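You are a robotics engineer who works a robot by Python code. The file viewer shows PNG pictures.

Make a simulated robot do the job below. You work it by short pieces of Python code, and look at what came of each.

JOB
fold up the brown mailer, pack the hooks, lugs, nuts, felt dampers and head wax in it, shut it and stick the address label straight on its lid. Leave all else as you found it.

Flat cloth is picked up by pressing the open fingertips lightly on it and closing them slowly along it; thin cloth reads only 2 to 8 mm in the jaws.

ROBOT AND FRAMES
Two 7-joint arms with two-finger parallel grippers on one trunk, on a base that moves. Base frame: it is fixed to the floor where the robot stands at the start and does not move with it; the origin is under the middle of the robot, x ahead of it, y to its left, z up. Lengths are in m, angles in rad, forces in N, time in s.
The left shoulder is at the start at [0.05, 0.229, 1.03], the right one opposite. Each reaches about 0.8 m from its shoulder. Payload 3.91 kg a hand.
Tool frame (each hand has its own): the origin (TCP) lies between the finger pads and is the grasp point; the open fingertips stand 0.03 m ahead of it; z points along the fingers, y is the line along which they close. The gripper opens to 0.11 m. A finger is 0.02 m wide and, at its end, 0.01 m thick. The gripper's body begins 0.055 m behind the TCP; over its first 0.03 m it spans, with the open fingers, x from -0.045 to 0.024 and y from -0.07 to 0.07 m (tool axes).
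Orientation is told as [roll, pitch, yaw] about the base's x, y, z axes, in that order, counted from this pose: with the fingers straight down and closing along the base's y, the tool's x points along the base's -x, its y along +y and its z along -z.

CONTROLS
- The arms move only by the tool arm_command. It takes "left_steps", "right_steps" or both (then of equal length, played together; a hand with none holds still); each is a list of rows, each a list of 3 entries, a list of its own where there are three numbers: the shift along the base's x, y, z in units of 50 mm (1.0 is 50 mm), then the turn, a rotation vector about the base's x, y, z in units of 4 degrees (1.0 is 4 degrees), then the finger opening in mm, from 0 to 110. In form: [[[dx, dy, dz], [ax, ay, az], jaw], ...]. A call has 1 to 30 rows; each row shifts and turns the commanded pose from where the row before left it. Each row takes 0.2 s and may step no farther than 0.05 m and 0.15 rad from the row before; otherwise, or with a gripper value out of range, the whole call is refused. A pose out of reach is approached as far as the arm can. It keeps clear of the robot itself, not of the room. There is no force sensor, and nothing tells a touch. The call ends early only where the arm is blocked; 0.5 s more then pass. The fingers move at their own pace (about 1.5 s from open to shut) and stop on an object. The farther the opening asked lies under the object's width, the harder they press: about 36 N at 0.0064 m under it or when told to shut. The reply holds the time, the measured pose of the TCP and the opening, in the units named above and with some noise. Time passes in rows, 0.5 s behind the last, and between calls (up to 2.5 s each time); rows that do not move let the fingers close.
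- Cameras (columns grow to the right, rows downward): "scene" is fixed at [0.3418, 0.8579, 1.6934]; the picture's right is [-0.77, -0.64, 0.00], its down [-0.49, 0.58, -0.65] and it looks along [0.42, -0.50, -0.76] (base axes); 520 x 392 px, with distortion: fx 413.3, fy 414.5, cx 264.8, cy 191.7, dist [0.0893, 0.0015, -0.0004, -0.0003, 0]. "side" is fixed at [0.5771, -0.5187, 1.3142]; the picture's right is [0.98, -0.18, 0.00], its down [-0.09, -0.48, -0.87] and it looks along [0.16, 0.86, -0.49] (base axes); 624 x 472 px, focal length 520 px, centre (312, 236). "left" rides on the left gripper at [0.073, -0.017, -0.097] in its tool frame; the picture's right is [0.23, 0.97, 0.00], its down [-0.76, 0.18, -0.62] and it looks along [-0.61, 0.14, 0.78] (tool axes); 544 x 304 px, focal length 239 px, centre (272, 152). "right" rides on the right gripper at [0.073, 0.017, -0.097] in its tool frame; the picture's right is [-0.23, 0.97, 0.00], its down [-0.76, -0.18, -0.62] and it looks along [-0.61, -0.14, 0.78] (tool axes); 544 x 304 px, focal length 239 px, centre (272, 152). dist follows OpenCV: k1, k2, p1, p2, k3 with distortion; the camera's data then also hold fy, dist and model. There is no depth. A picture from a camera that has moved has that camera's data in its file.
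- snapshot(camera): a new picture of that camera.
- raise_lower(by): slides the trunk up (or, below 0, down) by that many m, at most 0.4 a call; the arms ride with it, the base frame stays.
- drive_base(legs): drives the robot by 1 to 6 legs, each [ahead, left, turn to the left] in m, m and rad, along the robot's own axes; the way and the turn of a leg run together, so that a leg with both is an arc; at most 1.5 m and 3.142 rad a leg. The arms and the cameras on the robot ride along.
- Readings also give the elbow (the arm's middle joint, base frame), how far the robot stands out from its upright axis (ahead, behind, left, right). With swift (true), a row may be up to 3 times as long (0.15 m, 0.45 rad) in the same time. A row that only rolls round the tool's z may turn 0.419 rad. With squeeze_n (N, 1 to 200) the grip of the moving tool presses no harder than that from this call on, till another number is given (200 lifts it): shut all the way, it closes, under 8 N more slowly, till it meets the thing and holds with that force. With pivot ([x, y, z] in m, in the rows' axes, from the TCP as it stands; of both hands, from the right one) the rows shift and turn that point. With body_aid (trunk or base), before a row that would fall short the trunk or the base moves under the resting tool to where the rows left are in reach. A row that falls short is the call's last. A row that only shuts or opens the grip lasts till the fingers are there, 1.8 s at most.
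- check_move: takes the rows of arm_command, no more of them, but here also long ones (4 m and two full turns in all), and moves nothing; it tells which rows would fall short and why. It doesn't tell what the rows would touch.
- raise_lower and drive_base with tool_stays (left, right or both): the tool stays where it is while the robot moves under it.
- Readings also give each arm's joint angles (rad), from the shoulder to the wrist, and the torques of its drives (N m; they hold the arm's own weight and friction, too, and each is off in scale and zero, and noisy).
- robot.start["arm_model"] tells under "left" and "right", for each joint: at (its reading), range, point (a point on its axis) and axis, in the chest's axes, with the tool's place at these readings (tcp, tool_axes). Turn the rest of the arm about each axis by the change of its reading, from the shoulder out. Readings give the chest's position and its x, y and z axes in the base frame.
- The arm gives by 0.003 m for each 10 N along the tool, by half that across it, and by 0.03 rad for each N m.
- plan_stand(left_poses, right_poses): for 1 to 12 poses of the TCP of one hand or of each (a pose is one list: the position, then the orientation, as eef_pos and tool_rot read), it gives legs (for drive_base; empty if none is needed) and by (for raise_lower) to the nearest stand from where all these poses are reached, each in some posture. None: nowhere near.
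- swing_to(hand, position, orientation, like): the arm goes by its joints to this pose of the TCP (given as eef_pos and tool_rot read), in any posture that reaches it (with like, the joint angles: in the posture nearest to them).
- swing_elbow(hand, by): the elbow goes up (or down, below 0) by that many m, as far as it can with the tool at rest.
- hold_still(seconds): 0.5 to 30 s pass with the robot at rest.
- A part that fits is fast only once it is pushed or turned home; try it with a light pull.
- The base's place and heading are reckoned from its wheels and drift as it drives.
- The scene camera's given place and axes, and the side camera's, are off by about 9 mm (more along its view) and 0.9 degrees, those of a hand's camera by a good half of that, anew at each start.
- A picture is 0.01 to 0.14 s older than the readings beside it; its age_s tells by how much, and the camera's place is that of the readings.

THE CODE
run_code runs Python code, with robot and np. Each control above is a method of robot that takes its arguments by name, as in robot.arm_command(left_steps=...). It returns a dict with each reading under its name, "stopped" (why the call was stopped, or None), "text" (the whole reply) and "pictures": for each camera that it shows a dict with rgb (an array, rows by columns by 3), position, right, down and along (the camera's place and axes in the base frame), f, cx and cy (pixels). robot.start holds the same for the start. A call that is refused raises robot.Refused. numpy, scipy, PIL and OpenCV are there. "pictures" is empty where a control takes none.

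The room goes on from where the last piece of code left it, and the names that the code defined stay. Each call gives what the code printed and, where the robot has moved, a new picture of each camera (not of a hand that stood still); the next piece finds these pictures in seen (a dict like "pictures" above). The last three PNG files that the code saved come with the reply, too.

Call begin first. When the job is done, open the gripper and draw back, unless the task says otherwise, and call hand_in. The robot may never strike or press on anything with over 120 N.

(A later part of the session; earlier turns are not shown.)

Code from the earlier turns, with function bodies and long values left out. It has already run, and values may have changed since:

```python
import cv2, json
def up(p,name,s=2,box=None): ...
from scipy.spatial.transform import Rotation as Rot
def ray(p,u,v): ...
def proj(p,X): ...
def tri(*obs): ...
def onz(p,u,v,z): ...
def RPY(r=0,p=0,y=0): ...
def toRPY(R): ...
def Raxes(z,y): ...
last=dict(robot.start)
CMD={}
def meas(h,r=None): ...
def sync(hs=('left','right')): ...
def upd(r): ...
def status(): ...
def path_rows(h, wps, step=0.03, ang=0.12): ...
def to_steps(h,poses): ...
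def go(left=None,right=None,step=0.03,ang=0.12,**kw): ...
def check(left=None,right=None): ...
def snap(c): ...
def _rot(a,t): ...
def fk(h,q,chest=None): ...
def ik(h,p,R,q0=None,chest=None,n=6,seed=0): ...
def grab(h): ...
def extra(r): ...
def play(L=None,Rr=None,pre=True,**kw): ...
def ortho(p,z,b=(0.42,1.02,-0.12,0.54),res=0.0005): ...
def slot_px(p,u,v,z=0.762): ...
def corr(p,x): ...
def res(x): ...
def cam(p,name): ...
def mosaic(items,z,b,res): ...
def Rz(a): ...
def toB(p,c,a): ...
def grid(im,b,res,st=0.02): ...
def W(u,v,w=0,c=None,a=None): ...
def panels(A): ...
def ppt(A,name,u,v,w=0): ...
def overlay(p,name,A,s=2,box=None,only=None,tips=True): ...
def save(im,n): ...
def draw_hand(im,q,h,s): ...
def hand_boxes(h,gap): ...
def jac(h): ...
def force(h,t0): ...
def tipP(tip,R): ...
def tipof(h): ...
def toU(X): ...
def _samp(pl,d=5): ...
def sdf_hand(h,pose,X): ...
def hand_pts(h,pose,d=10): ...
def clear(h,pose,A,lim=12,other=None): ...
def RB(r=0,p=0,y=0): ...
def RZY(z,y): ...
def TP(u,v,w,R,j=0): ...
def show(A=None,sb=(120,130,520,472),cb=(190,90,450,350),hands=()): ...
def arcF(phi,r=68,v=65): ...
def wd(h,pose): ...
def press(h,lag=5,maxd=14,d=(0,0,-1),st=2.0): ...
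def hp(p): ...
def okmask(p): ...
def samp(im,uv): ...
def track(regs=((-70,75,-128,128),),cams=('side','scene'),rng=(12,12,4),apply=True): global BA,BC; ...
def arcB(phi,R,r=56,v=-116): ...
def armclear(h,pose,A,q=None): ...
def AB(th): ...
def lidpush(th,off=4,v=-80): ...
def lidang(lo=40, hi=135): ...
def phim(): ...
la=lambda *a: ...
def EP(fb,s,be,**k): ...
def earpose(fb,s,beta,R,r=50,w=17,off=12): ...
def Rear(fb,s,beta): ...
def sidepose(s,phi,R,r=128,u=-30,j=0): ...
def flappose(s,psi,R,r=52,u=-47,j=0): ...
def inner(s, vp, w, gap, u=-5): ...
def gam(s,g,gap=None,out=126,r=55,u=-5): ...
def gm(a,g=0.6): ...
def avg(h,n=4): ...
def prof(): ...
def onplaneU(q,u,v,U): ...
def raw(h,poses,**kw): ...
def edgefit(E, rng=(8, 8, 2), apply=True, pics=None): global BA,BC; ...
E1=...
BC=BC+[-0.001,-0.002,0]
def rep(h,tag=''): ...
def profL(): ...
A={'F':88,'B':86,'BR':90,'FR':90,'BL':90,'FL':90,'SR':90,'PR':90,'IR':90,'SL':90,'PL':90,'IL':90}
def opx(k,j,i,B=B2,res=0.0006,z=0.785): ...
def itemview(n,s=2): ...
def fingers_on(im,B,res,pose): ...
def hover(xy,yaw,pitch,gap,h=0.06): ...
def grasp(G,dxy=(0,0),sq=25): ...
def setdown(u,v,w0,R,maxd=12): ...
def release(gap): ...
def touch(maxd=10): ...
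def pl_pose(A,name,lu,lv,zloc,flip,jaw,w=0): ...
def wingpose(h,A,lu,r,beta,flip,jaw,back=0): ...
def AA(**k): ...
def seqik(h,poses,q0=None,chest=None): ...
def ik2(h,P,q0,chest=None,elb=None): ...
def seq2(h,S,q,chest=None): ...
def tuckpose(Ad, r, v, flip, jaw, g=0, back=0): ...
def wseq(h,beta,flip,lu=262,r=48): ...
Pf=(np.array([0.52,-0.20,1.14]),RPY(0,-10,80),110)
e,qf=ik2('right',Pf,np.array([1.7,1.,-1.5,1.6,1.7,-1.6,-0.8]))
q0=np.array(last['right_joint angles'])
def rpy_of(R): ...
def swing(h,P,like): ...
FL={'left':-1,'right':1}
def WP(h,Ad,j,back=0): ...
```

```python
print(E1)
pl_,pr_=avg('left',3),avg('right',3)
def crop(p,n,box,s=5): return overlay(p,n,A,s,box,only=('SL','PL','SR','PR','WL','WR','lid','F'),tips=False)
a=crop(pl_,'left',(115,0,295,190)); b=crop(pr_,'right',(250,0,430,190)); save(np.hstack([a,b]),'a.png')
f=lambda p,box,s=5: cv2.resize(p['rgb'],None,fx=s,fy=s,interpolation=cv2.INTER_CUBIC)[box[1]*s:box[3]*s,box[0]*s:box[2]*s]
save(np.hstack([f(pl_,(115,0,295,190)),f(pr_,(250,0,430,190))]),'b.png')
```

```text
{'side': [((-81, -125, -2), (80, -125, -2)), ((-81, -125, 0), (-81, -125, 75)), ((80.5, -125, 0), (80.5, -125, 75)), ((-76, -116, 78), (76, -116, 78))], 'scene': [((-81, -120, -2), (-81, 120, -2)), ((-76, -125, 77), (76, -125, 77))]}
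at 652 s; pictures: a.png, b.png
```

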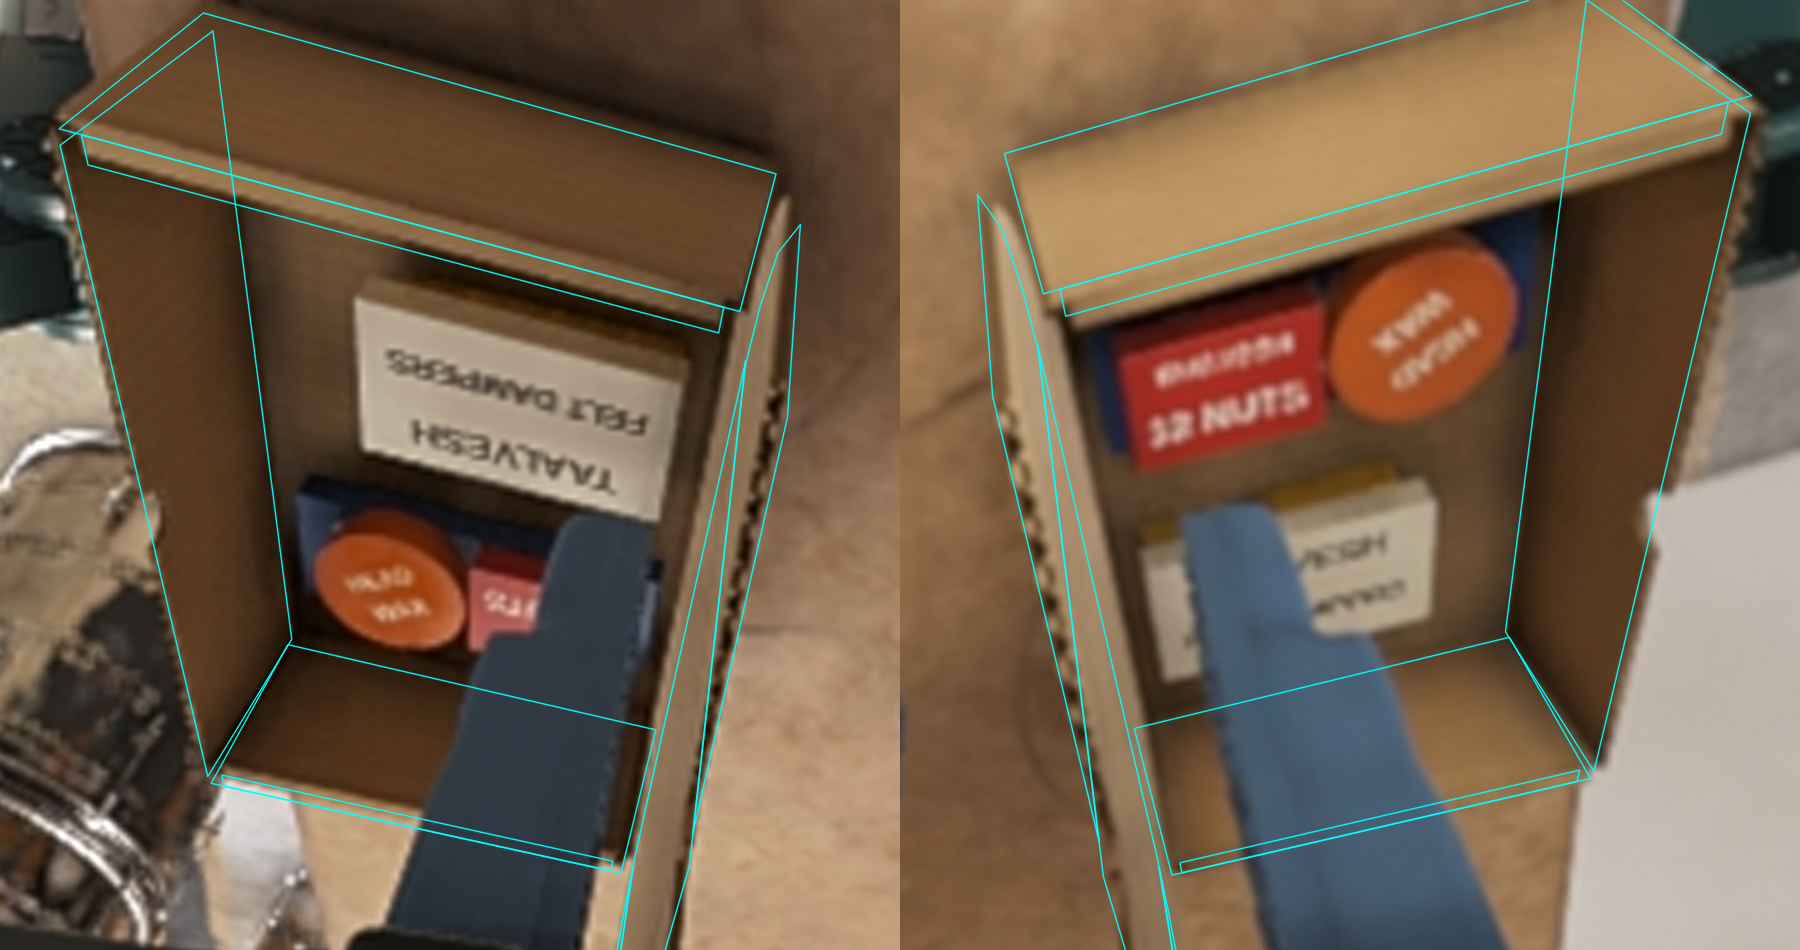

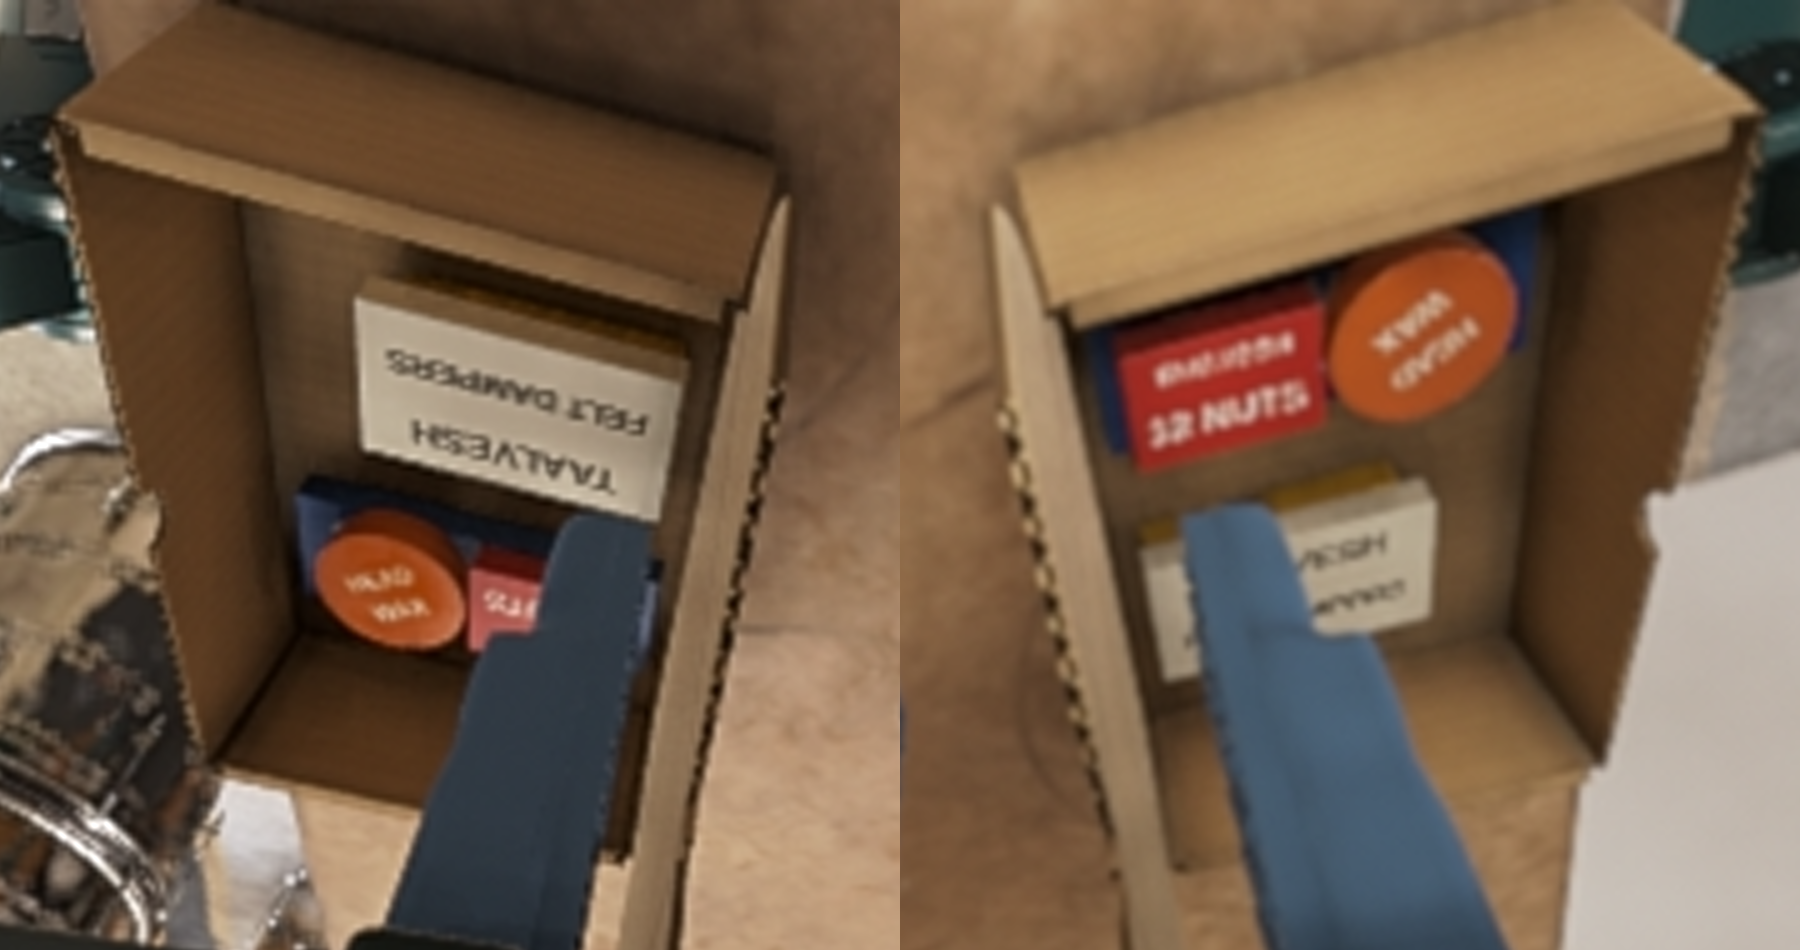

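```python
BC=BC+np.array([-0.001,0.0014,0]); A['B']=86.3
go(left=[WP('left',A,22,20),WP('left',A,22,0)],right=[WP('right',A,22,20),WP('right',A,22,0)],step=0.012)
print(toU(tipof('left')),toU(tipof('right')),ppt(A,'WL',262,160))
go(left=[(None,None,9)]*2,right=[(None,None,9)]*2)
go(left=[(None,None,0)]*3,right=[(None,None,0)]*3,squeeze_n=200)
status(); show(A,hands=('left','right'))
S=[AA(WL=t,WR=t) for t in (30,60,96)]+[AA(WL=96,WR=96,lid=f) for f in (20,40,55)]
check(left=[WP('left',a,0) for a in S],right=[WP('right',a,0) for a in S])
```

```text
[ 91.7738 159.8504 182.9846] [  89.7084 -158.5321  181.6394] [ 90.3417 160.     183.1175]
left pos [0.6814 0.3564 0.9746] rpy [ -3.5 -11.9 -92.6] gap 0.002 err mm [ 1.4  0.6 -0. ] q [ 1.45  0.47 -1.36  1.12  1.61 -1.6  -0.99] elb [0.4422, 0.5527, 1.136]
right pos [0.6633 0.0245 0.9749] rpy [  3.8 -12.   86.5] gap 0.0018 err mm [0.9 0.7 0.3] q [ 1.52  0.6  -1.52  1.27  1.72 -1.5  -0.85] elb [0.4261, -0.1867, 1.155]
t 655.1 base [0.1073, 0.1981, 0.006] chest [0.108, 0.1986, 1.1666]
every row is in reach
at 655 s; pictures: scene, right, left, side, a.png, left.png, right.png
```

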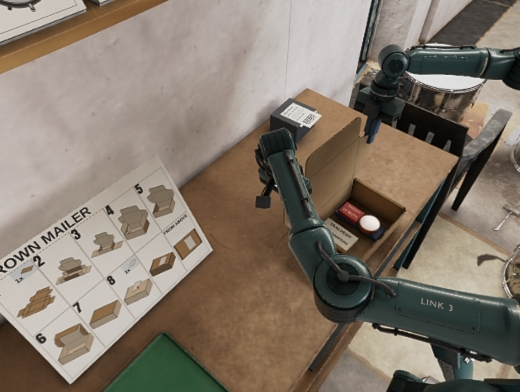

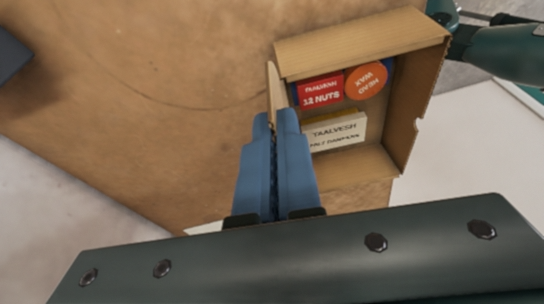

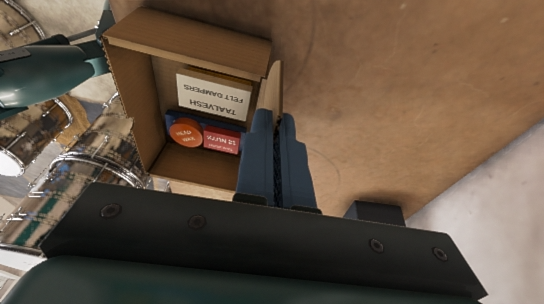

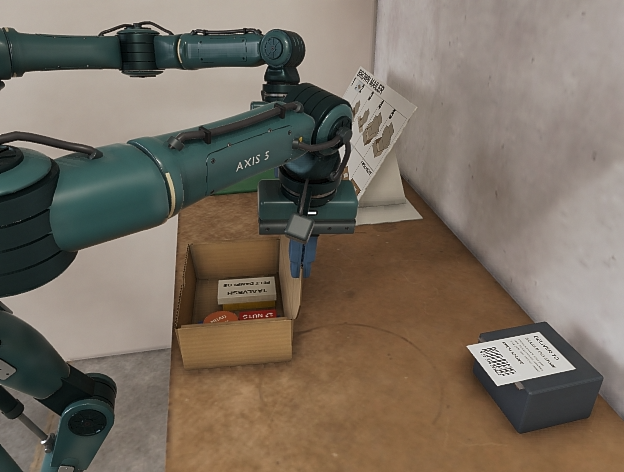

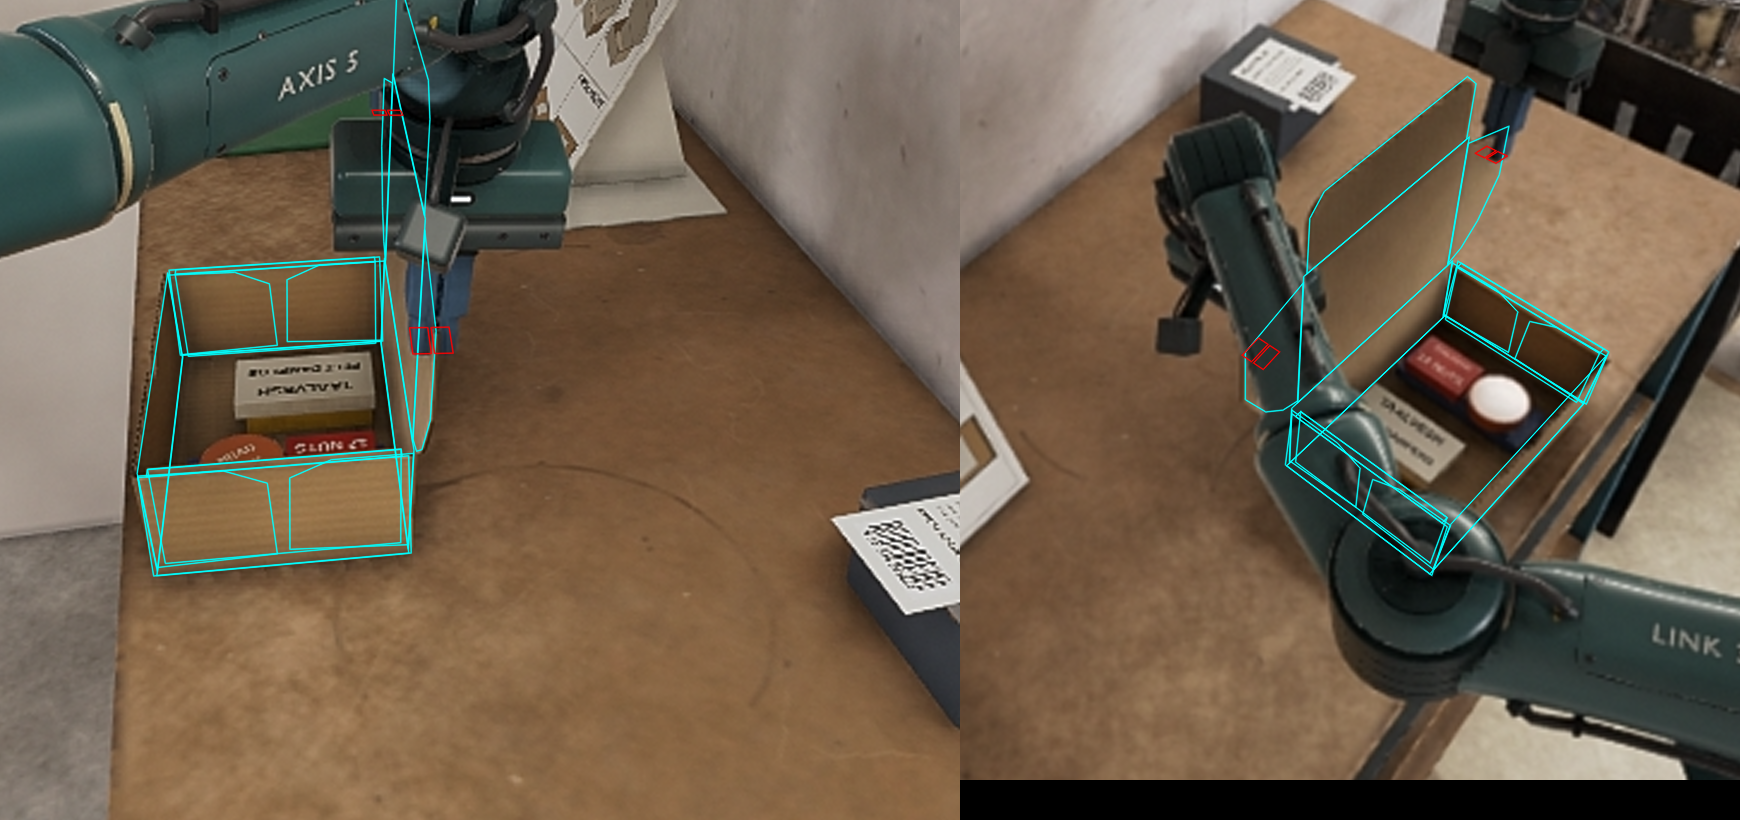

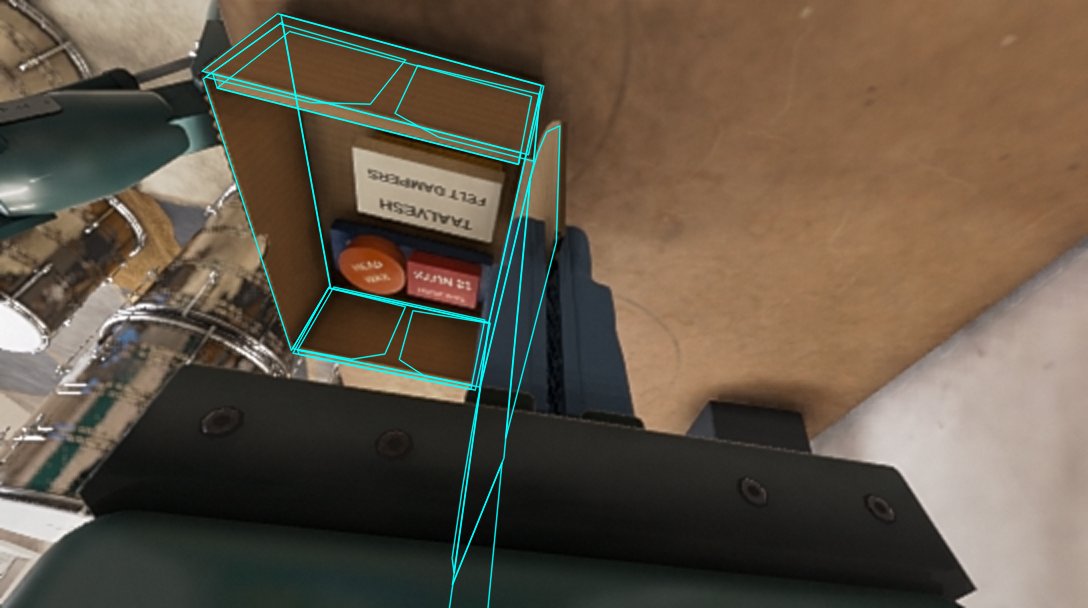

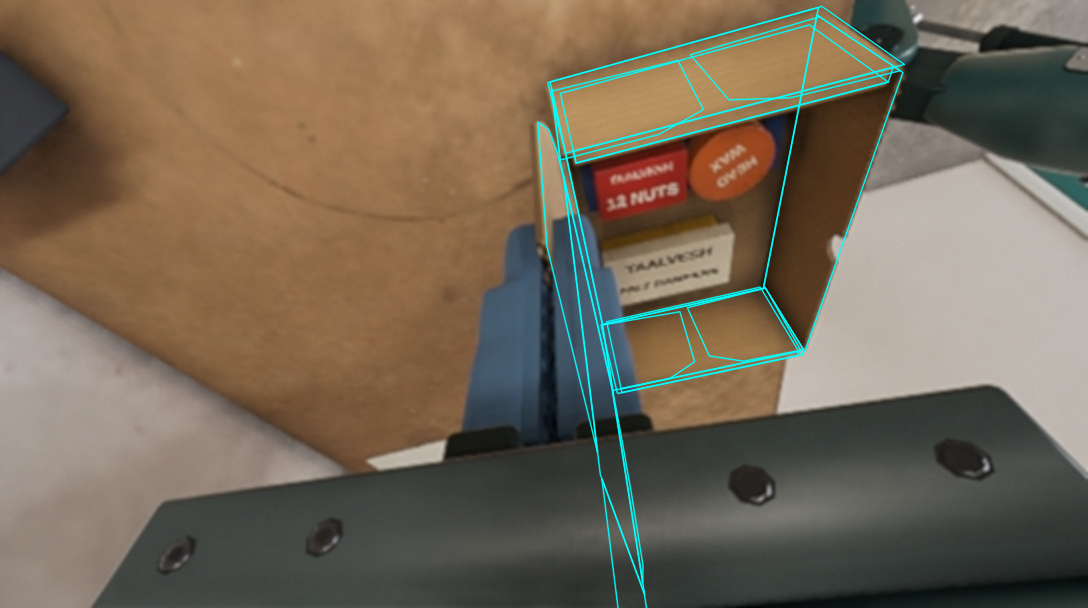

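```python
TQ={h:np.array(last[h+'_joint torques']) for h in ('left','right')}
def both(S,j=0):
    play([WP('left',a,j) for a in S],[WP('right',a,j) for a in S]); A.update(S[-1])
    for h in ('left','right'):
        p_,R_=meas(h); print(h,'gap',last[h+'_finger_gap'],'tip err',(toU(tipof(h))-toU(CMD[h][0]+CMD[h][1][:,2]*.03)).round(1),'rot err',np.degrees(Rot.from_matrix(R_@CMD[h][1].T).as_rotvec()).round(1))
both([AA(WL=t,WR=t) for t in np.linspace(0,55,15)[1:]]); show(A,hands=('left','right'))
```

```text
left gap 0.002 tip err [ 2.1  0.2 -0.7] rot err [ 0.2 -0.1 -0.1]
right gap 0.0018 tip err [-1.  -0.1  0.7] rot err [0.1 0.1 0.5]
at 658 s; pictures: scene, right, left, side, a.png, left.png, right.png
```

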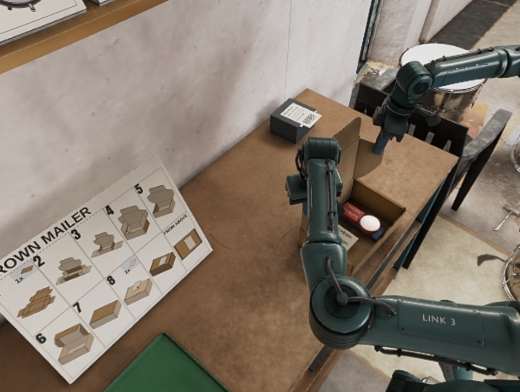

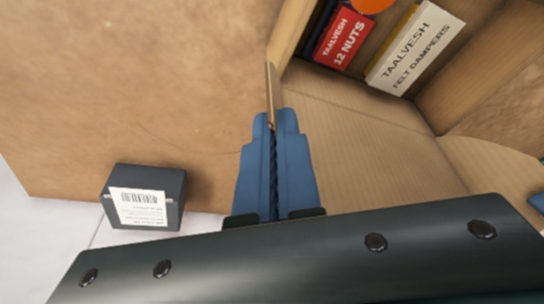

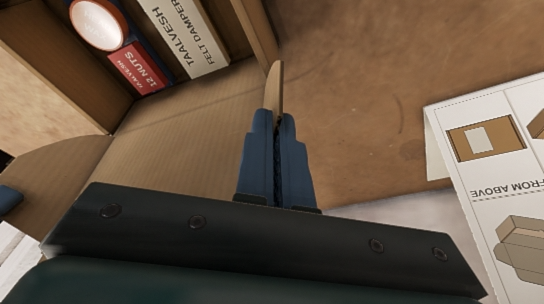

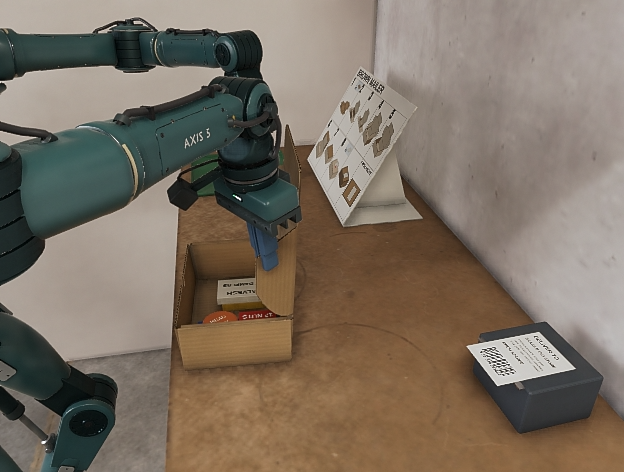

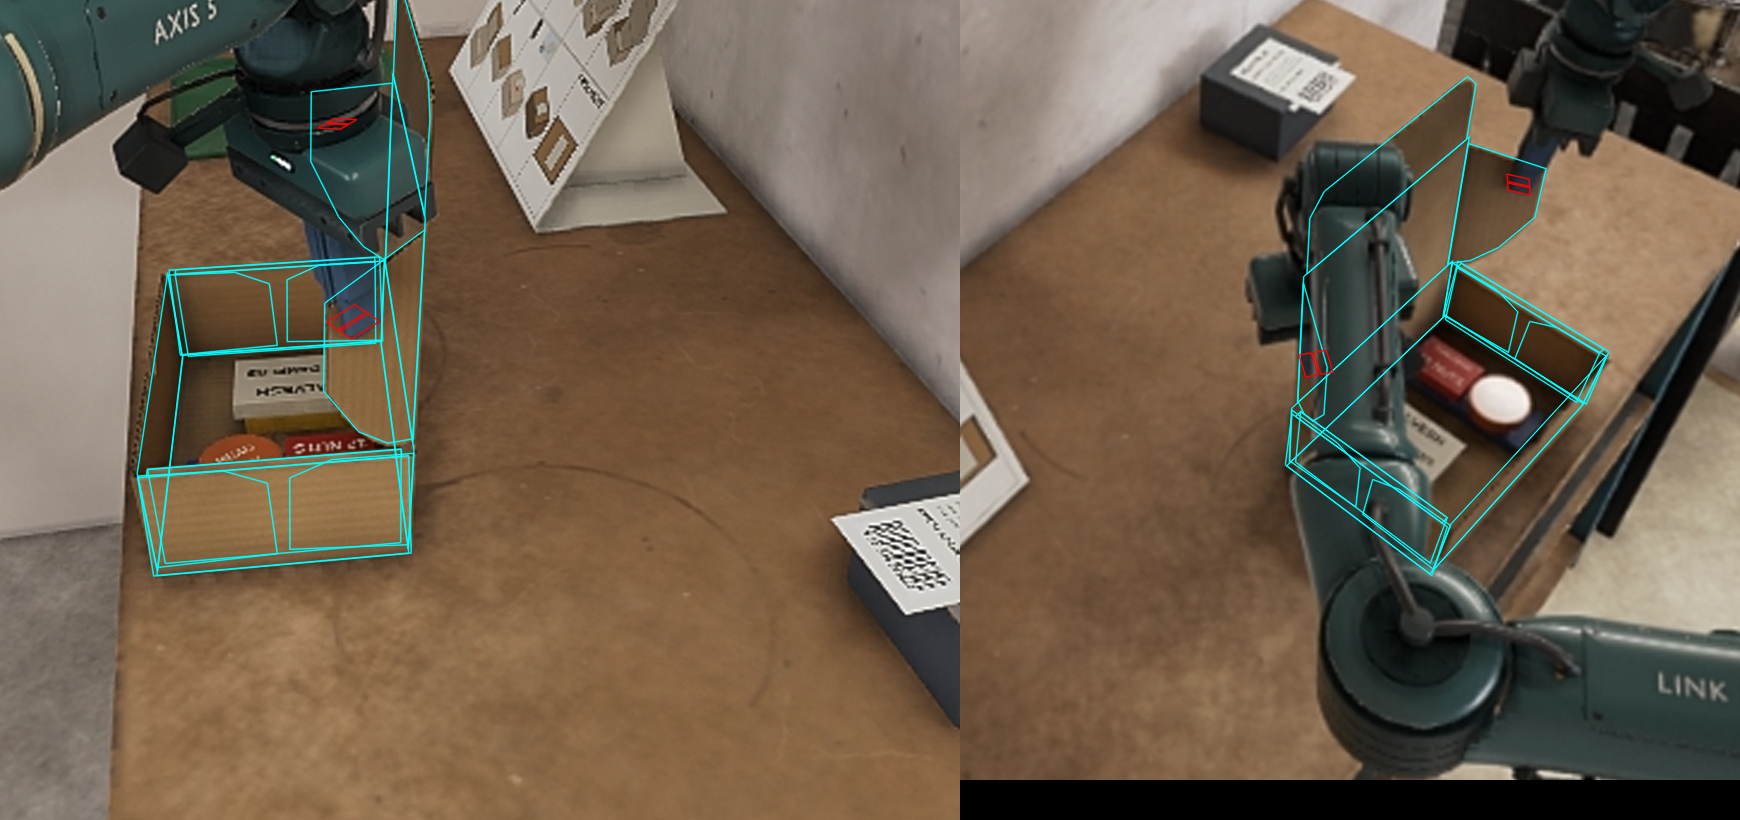

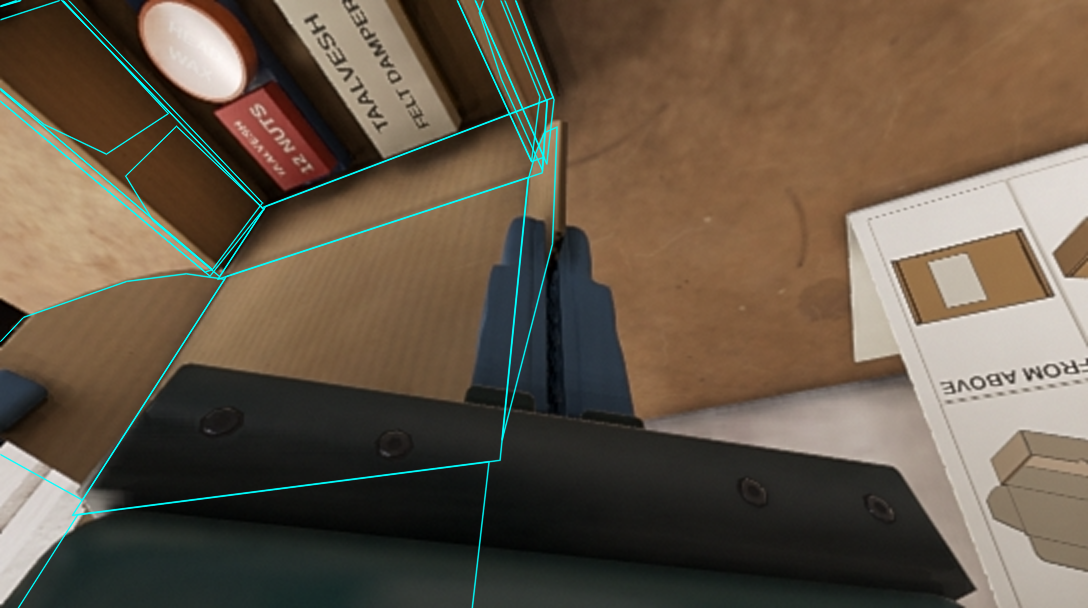

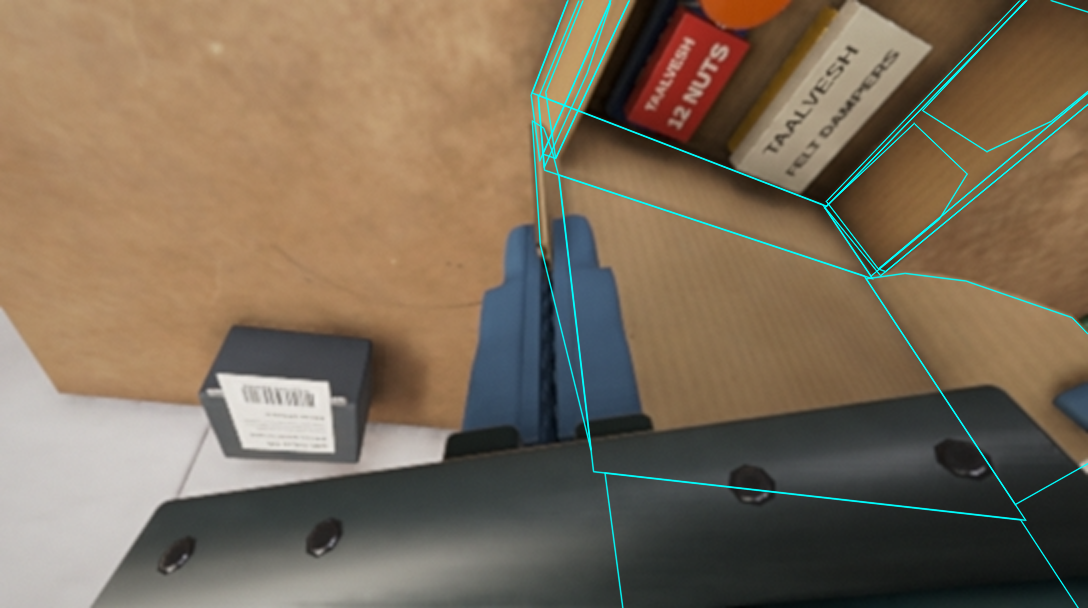

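```python
both([AA(WL=t,WR=t) for t in np.linspace(55,98,12)[1:]]+[AA(WL=98,WR=98,lid=f) for f in np.linspace(0,15,7)[1:]]); show(A,hands=('left','right'))
```

```text
left gap 0.0018 tip err [0.4 1.6 0.2] rot err [ 0.4  0.3 -0.2]
right gap 0.0018 tip err [ 0.7  0.2 -0.3] rot err [-0.2  0.1  0.5]
at 662 s; pictures: scene, right, left, side, a.png, left.png, right.png
```

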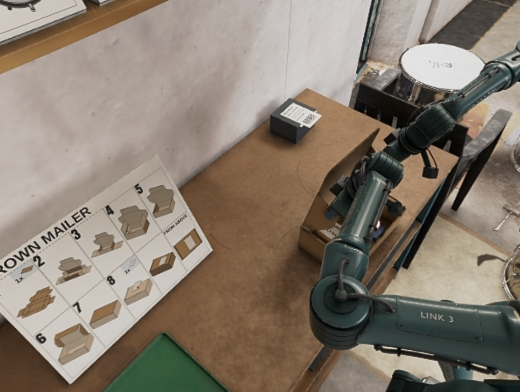

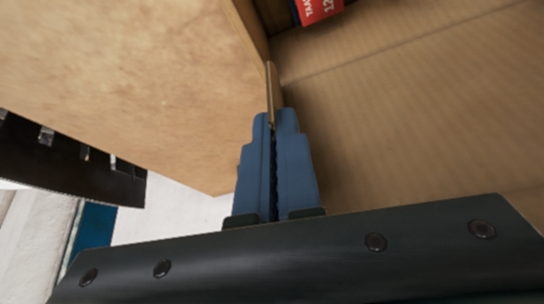

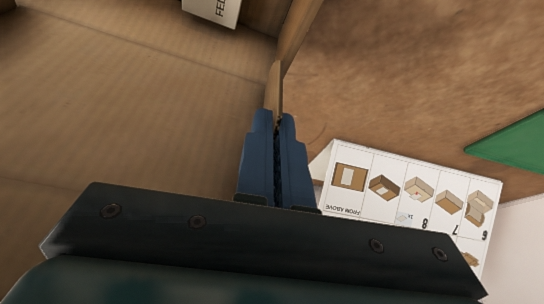

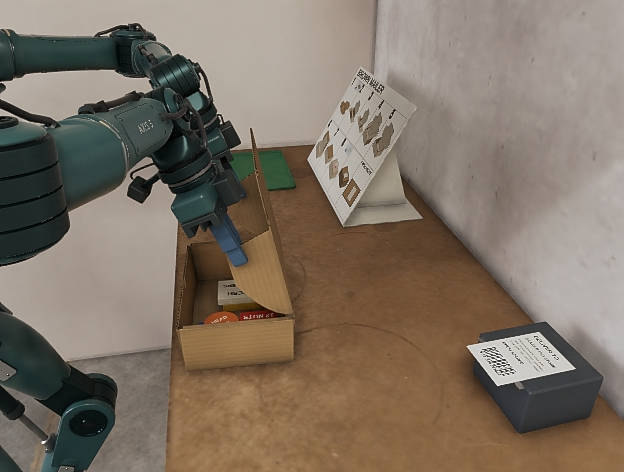

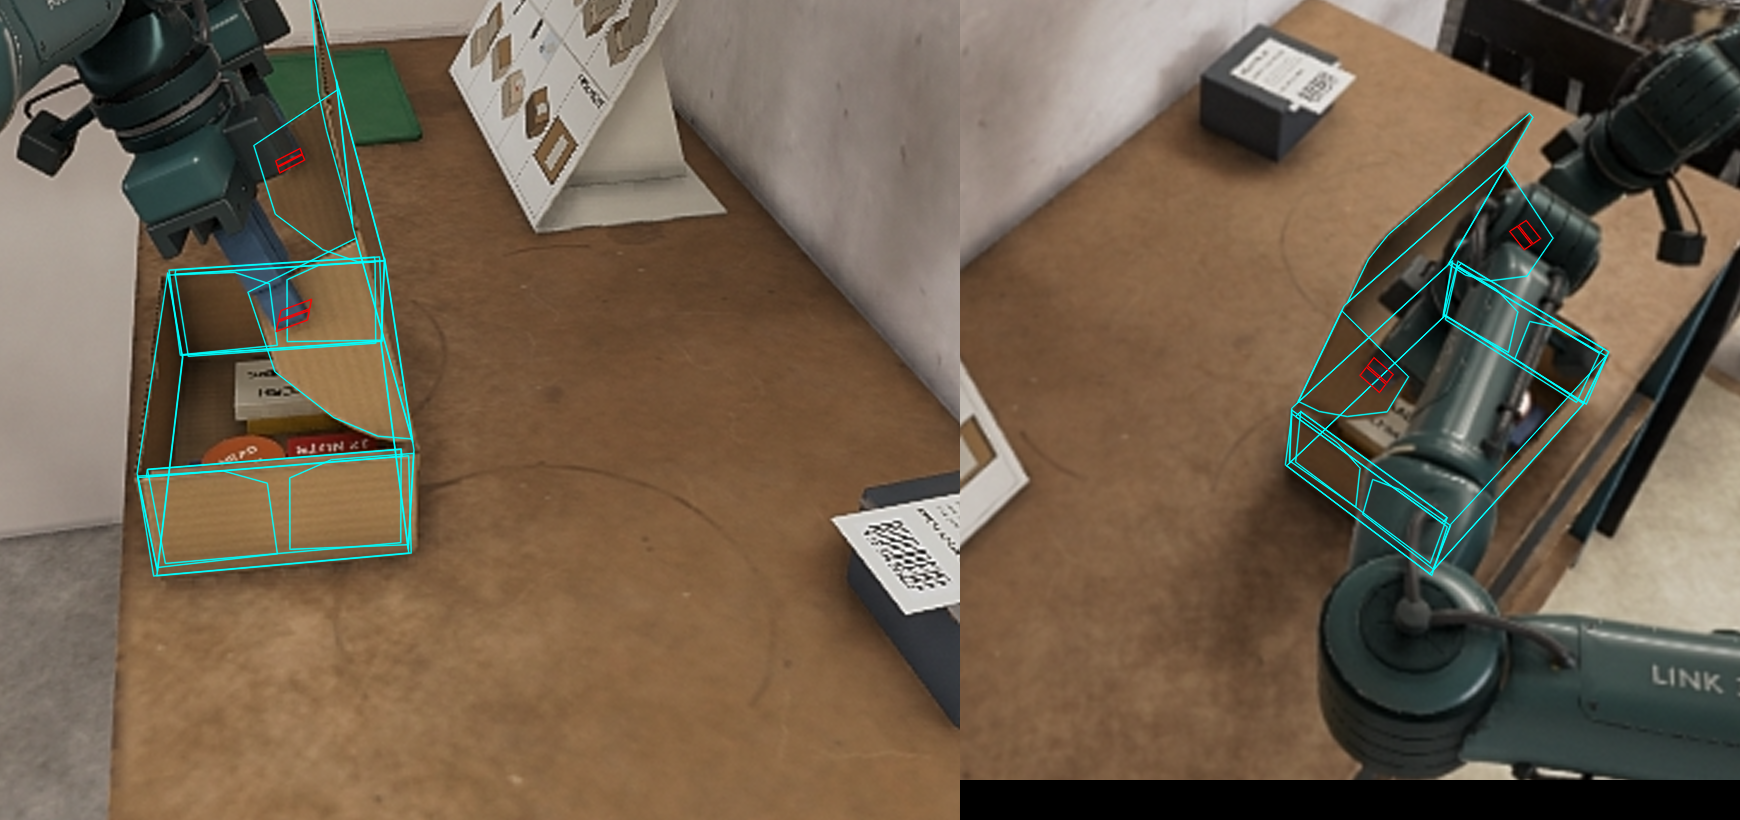

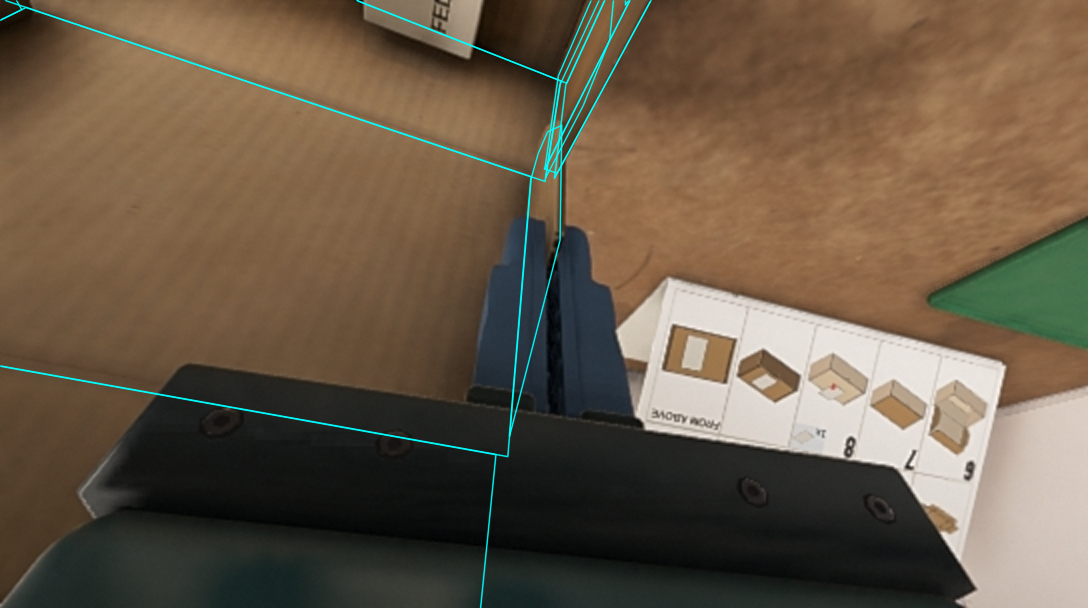

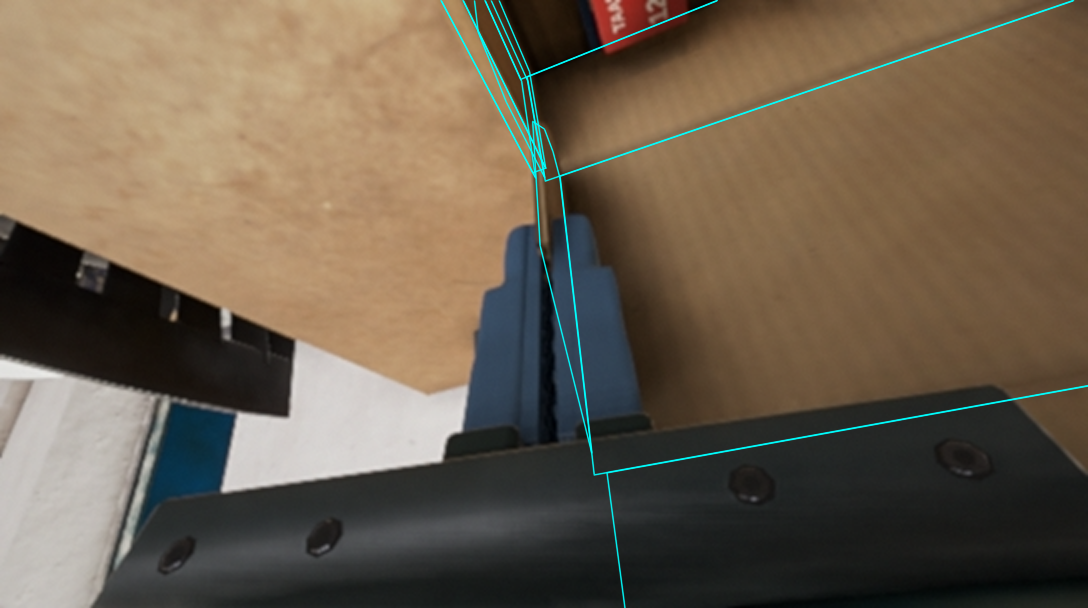

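```python
both([AA(lid=f) for f in np.linspace(15,40,13)[1:]]); show(A,hands=('left','right'))
```

```text
left gap 0.0017 tip err [0.3 0.9 1.2] rot err [0.3 0.3 0.3]
right gap 0.0018 tip err [-0.4  0.1 -0.8] rot err [-0.   0.   0.2]
at 665 s; pictures: scene, right, left, side, a.png, left.png, right.png
```

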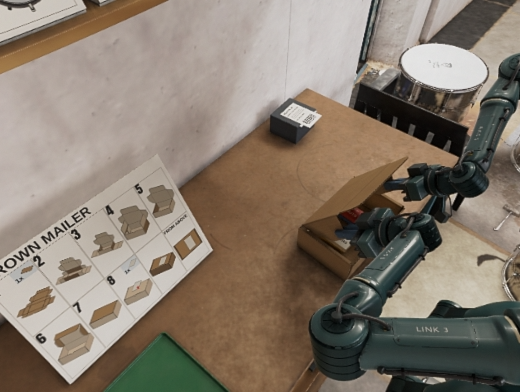

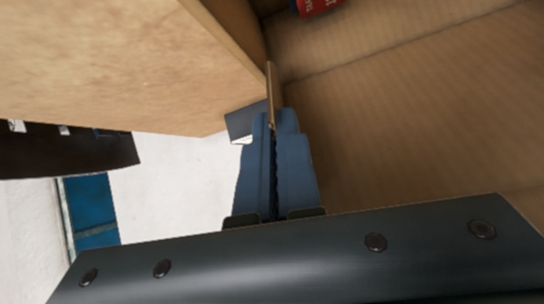

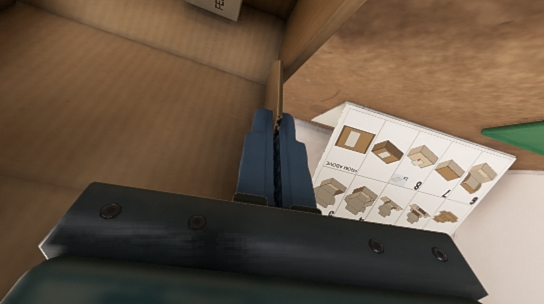

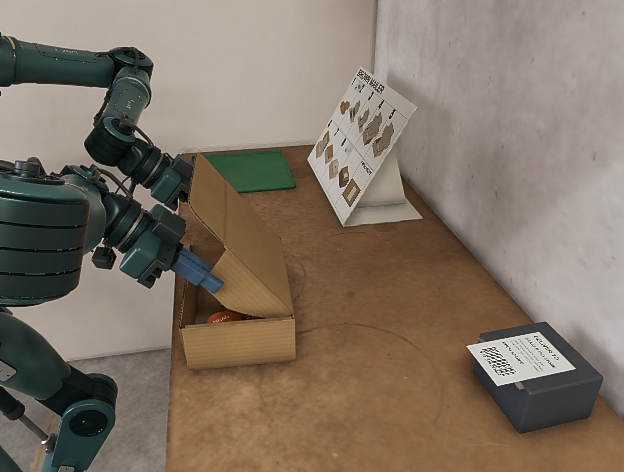

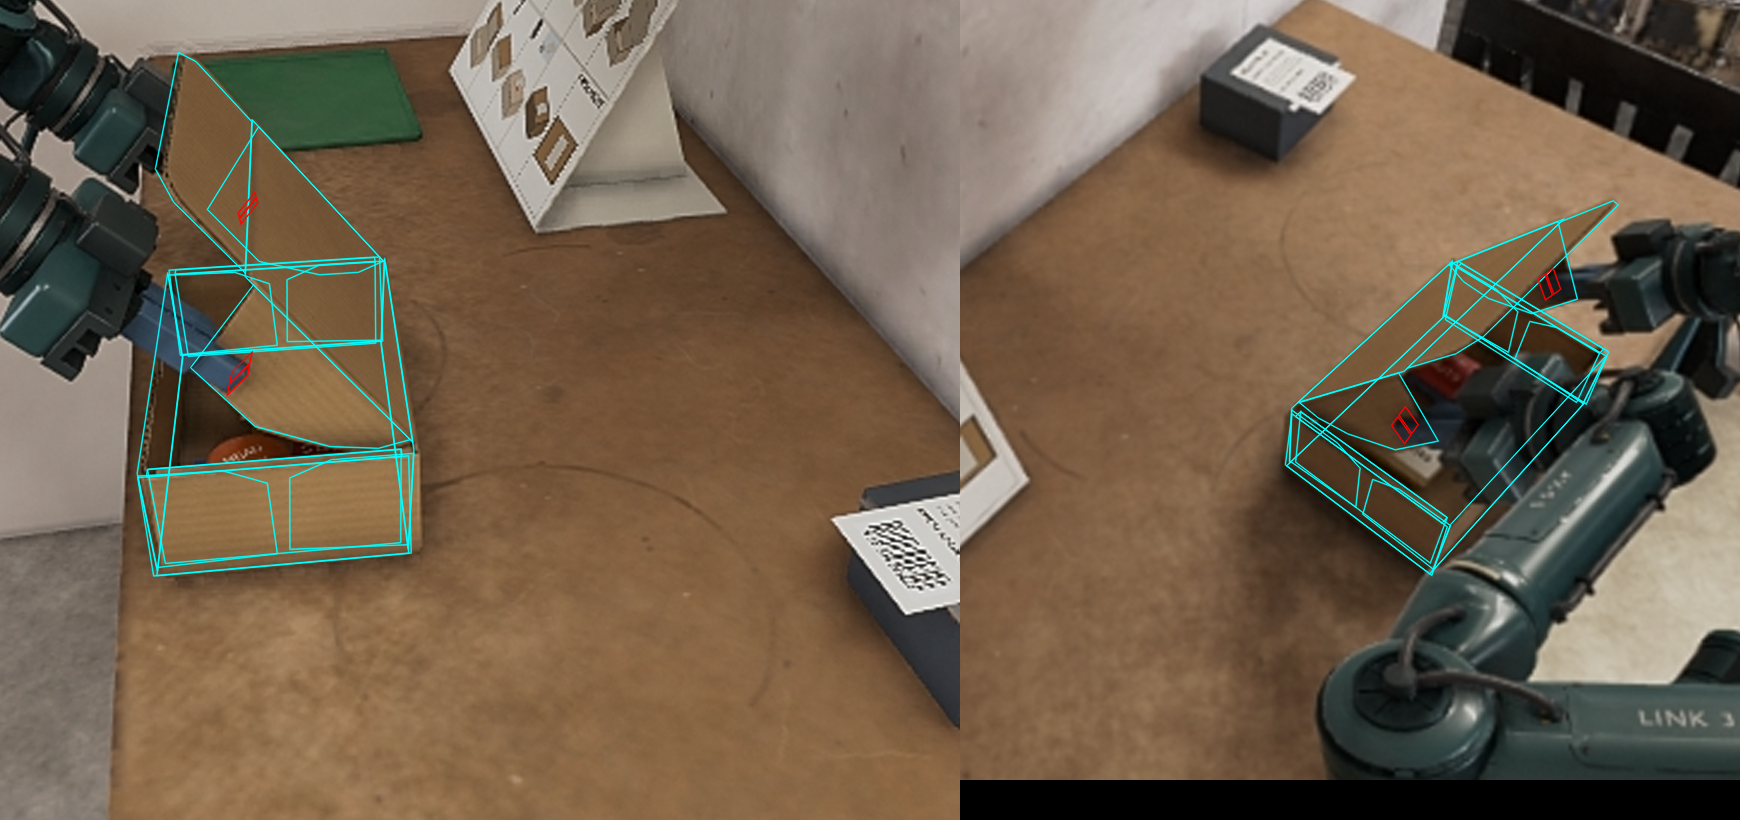

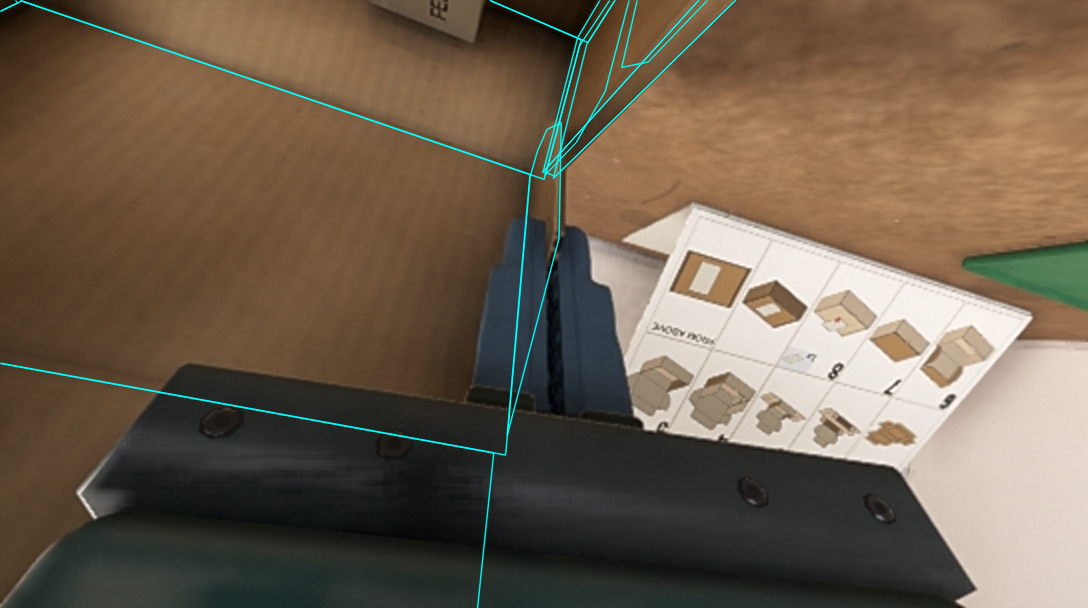

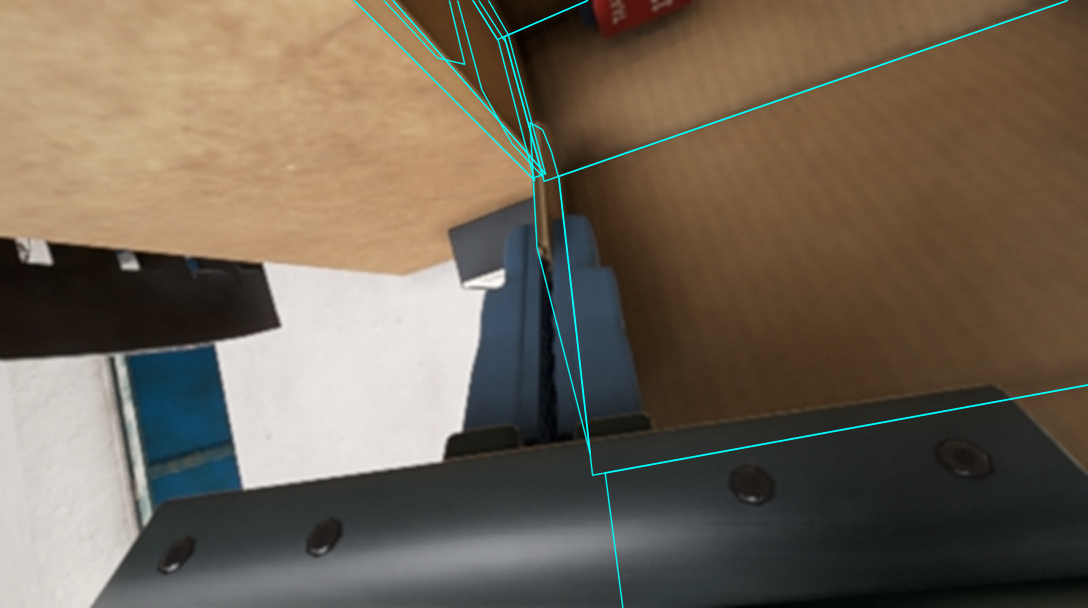

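```python
both([AA(lid=f) for f in np.linspace(40,56,9)[1:]]); status()
save(cv2.resize(avg('side',2)['rgb'][130:400,110:380],None,fx=4,fy=4,interpolation=cv2.INTER_CUBIC),'b.png'); show(A,hands=())
```

```text
left gap 0.0017 tip err [1.1 1.1 2. ] rot err [0.1 0.  0.3]
right gap 0.0018 tip err [0.7 2.1 2.1] rot err [ 0.1 -0.1 -0. ]
left pos [0.5307 0.3028 0.8824] rpy [-13.9 -63.3  14.6] gap 0.0017 err mm [1.2 0.9 2. ] q [ 1.15  0.62 -1.94  2.21 -0.19 -1.6   1.98] elb [0.391, 0.594, 1.0488]
right pos [0.5193 0.0954 0.8824] rpy [ 14.5 -63.4 -21. ] gap 0.0018 err mm [0.8 2.1 2. ] q [ 1.36  0.44 -2.18  2.21 -0.   -1.78  2.27] elb [0.435, -0.1469, 1.0921]
t 667.3 base [0.1073, 0.1981, 0.006] chest [0.1075, 0.199, 1.1649]
at 667 s; pictures: scene, right, left, side, b.png, a.png
```

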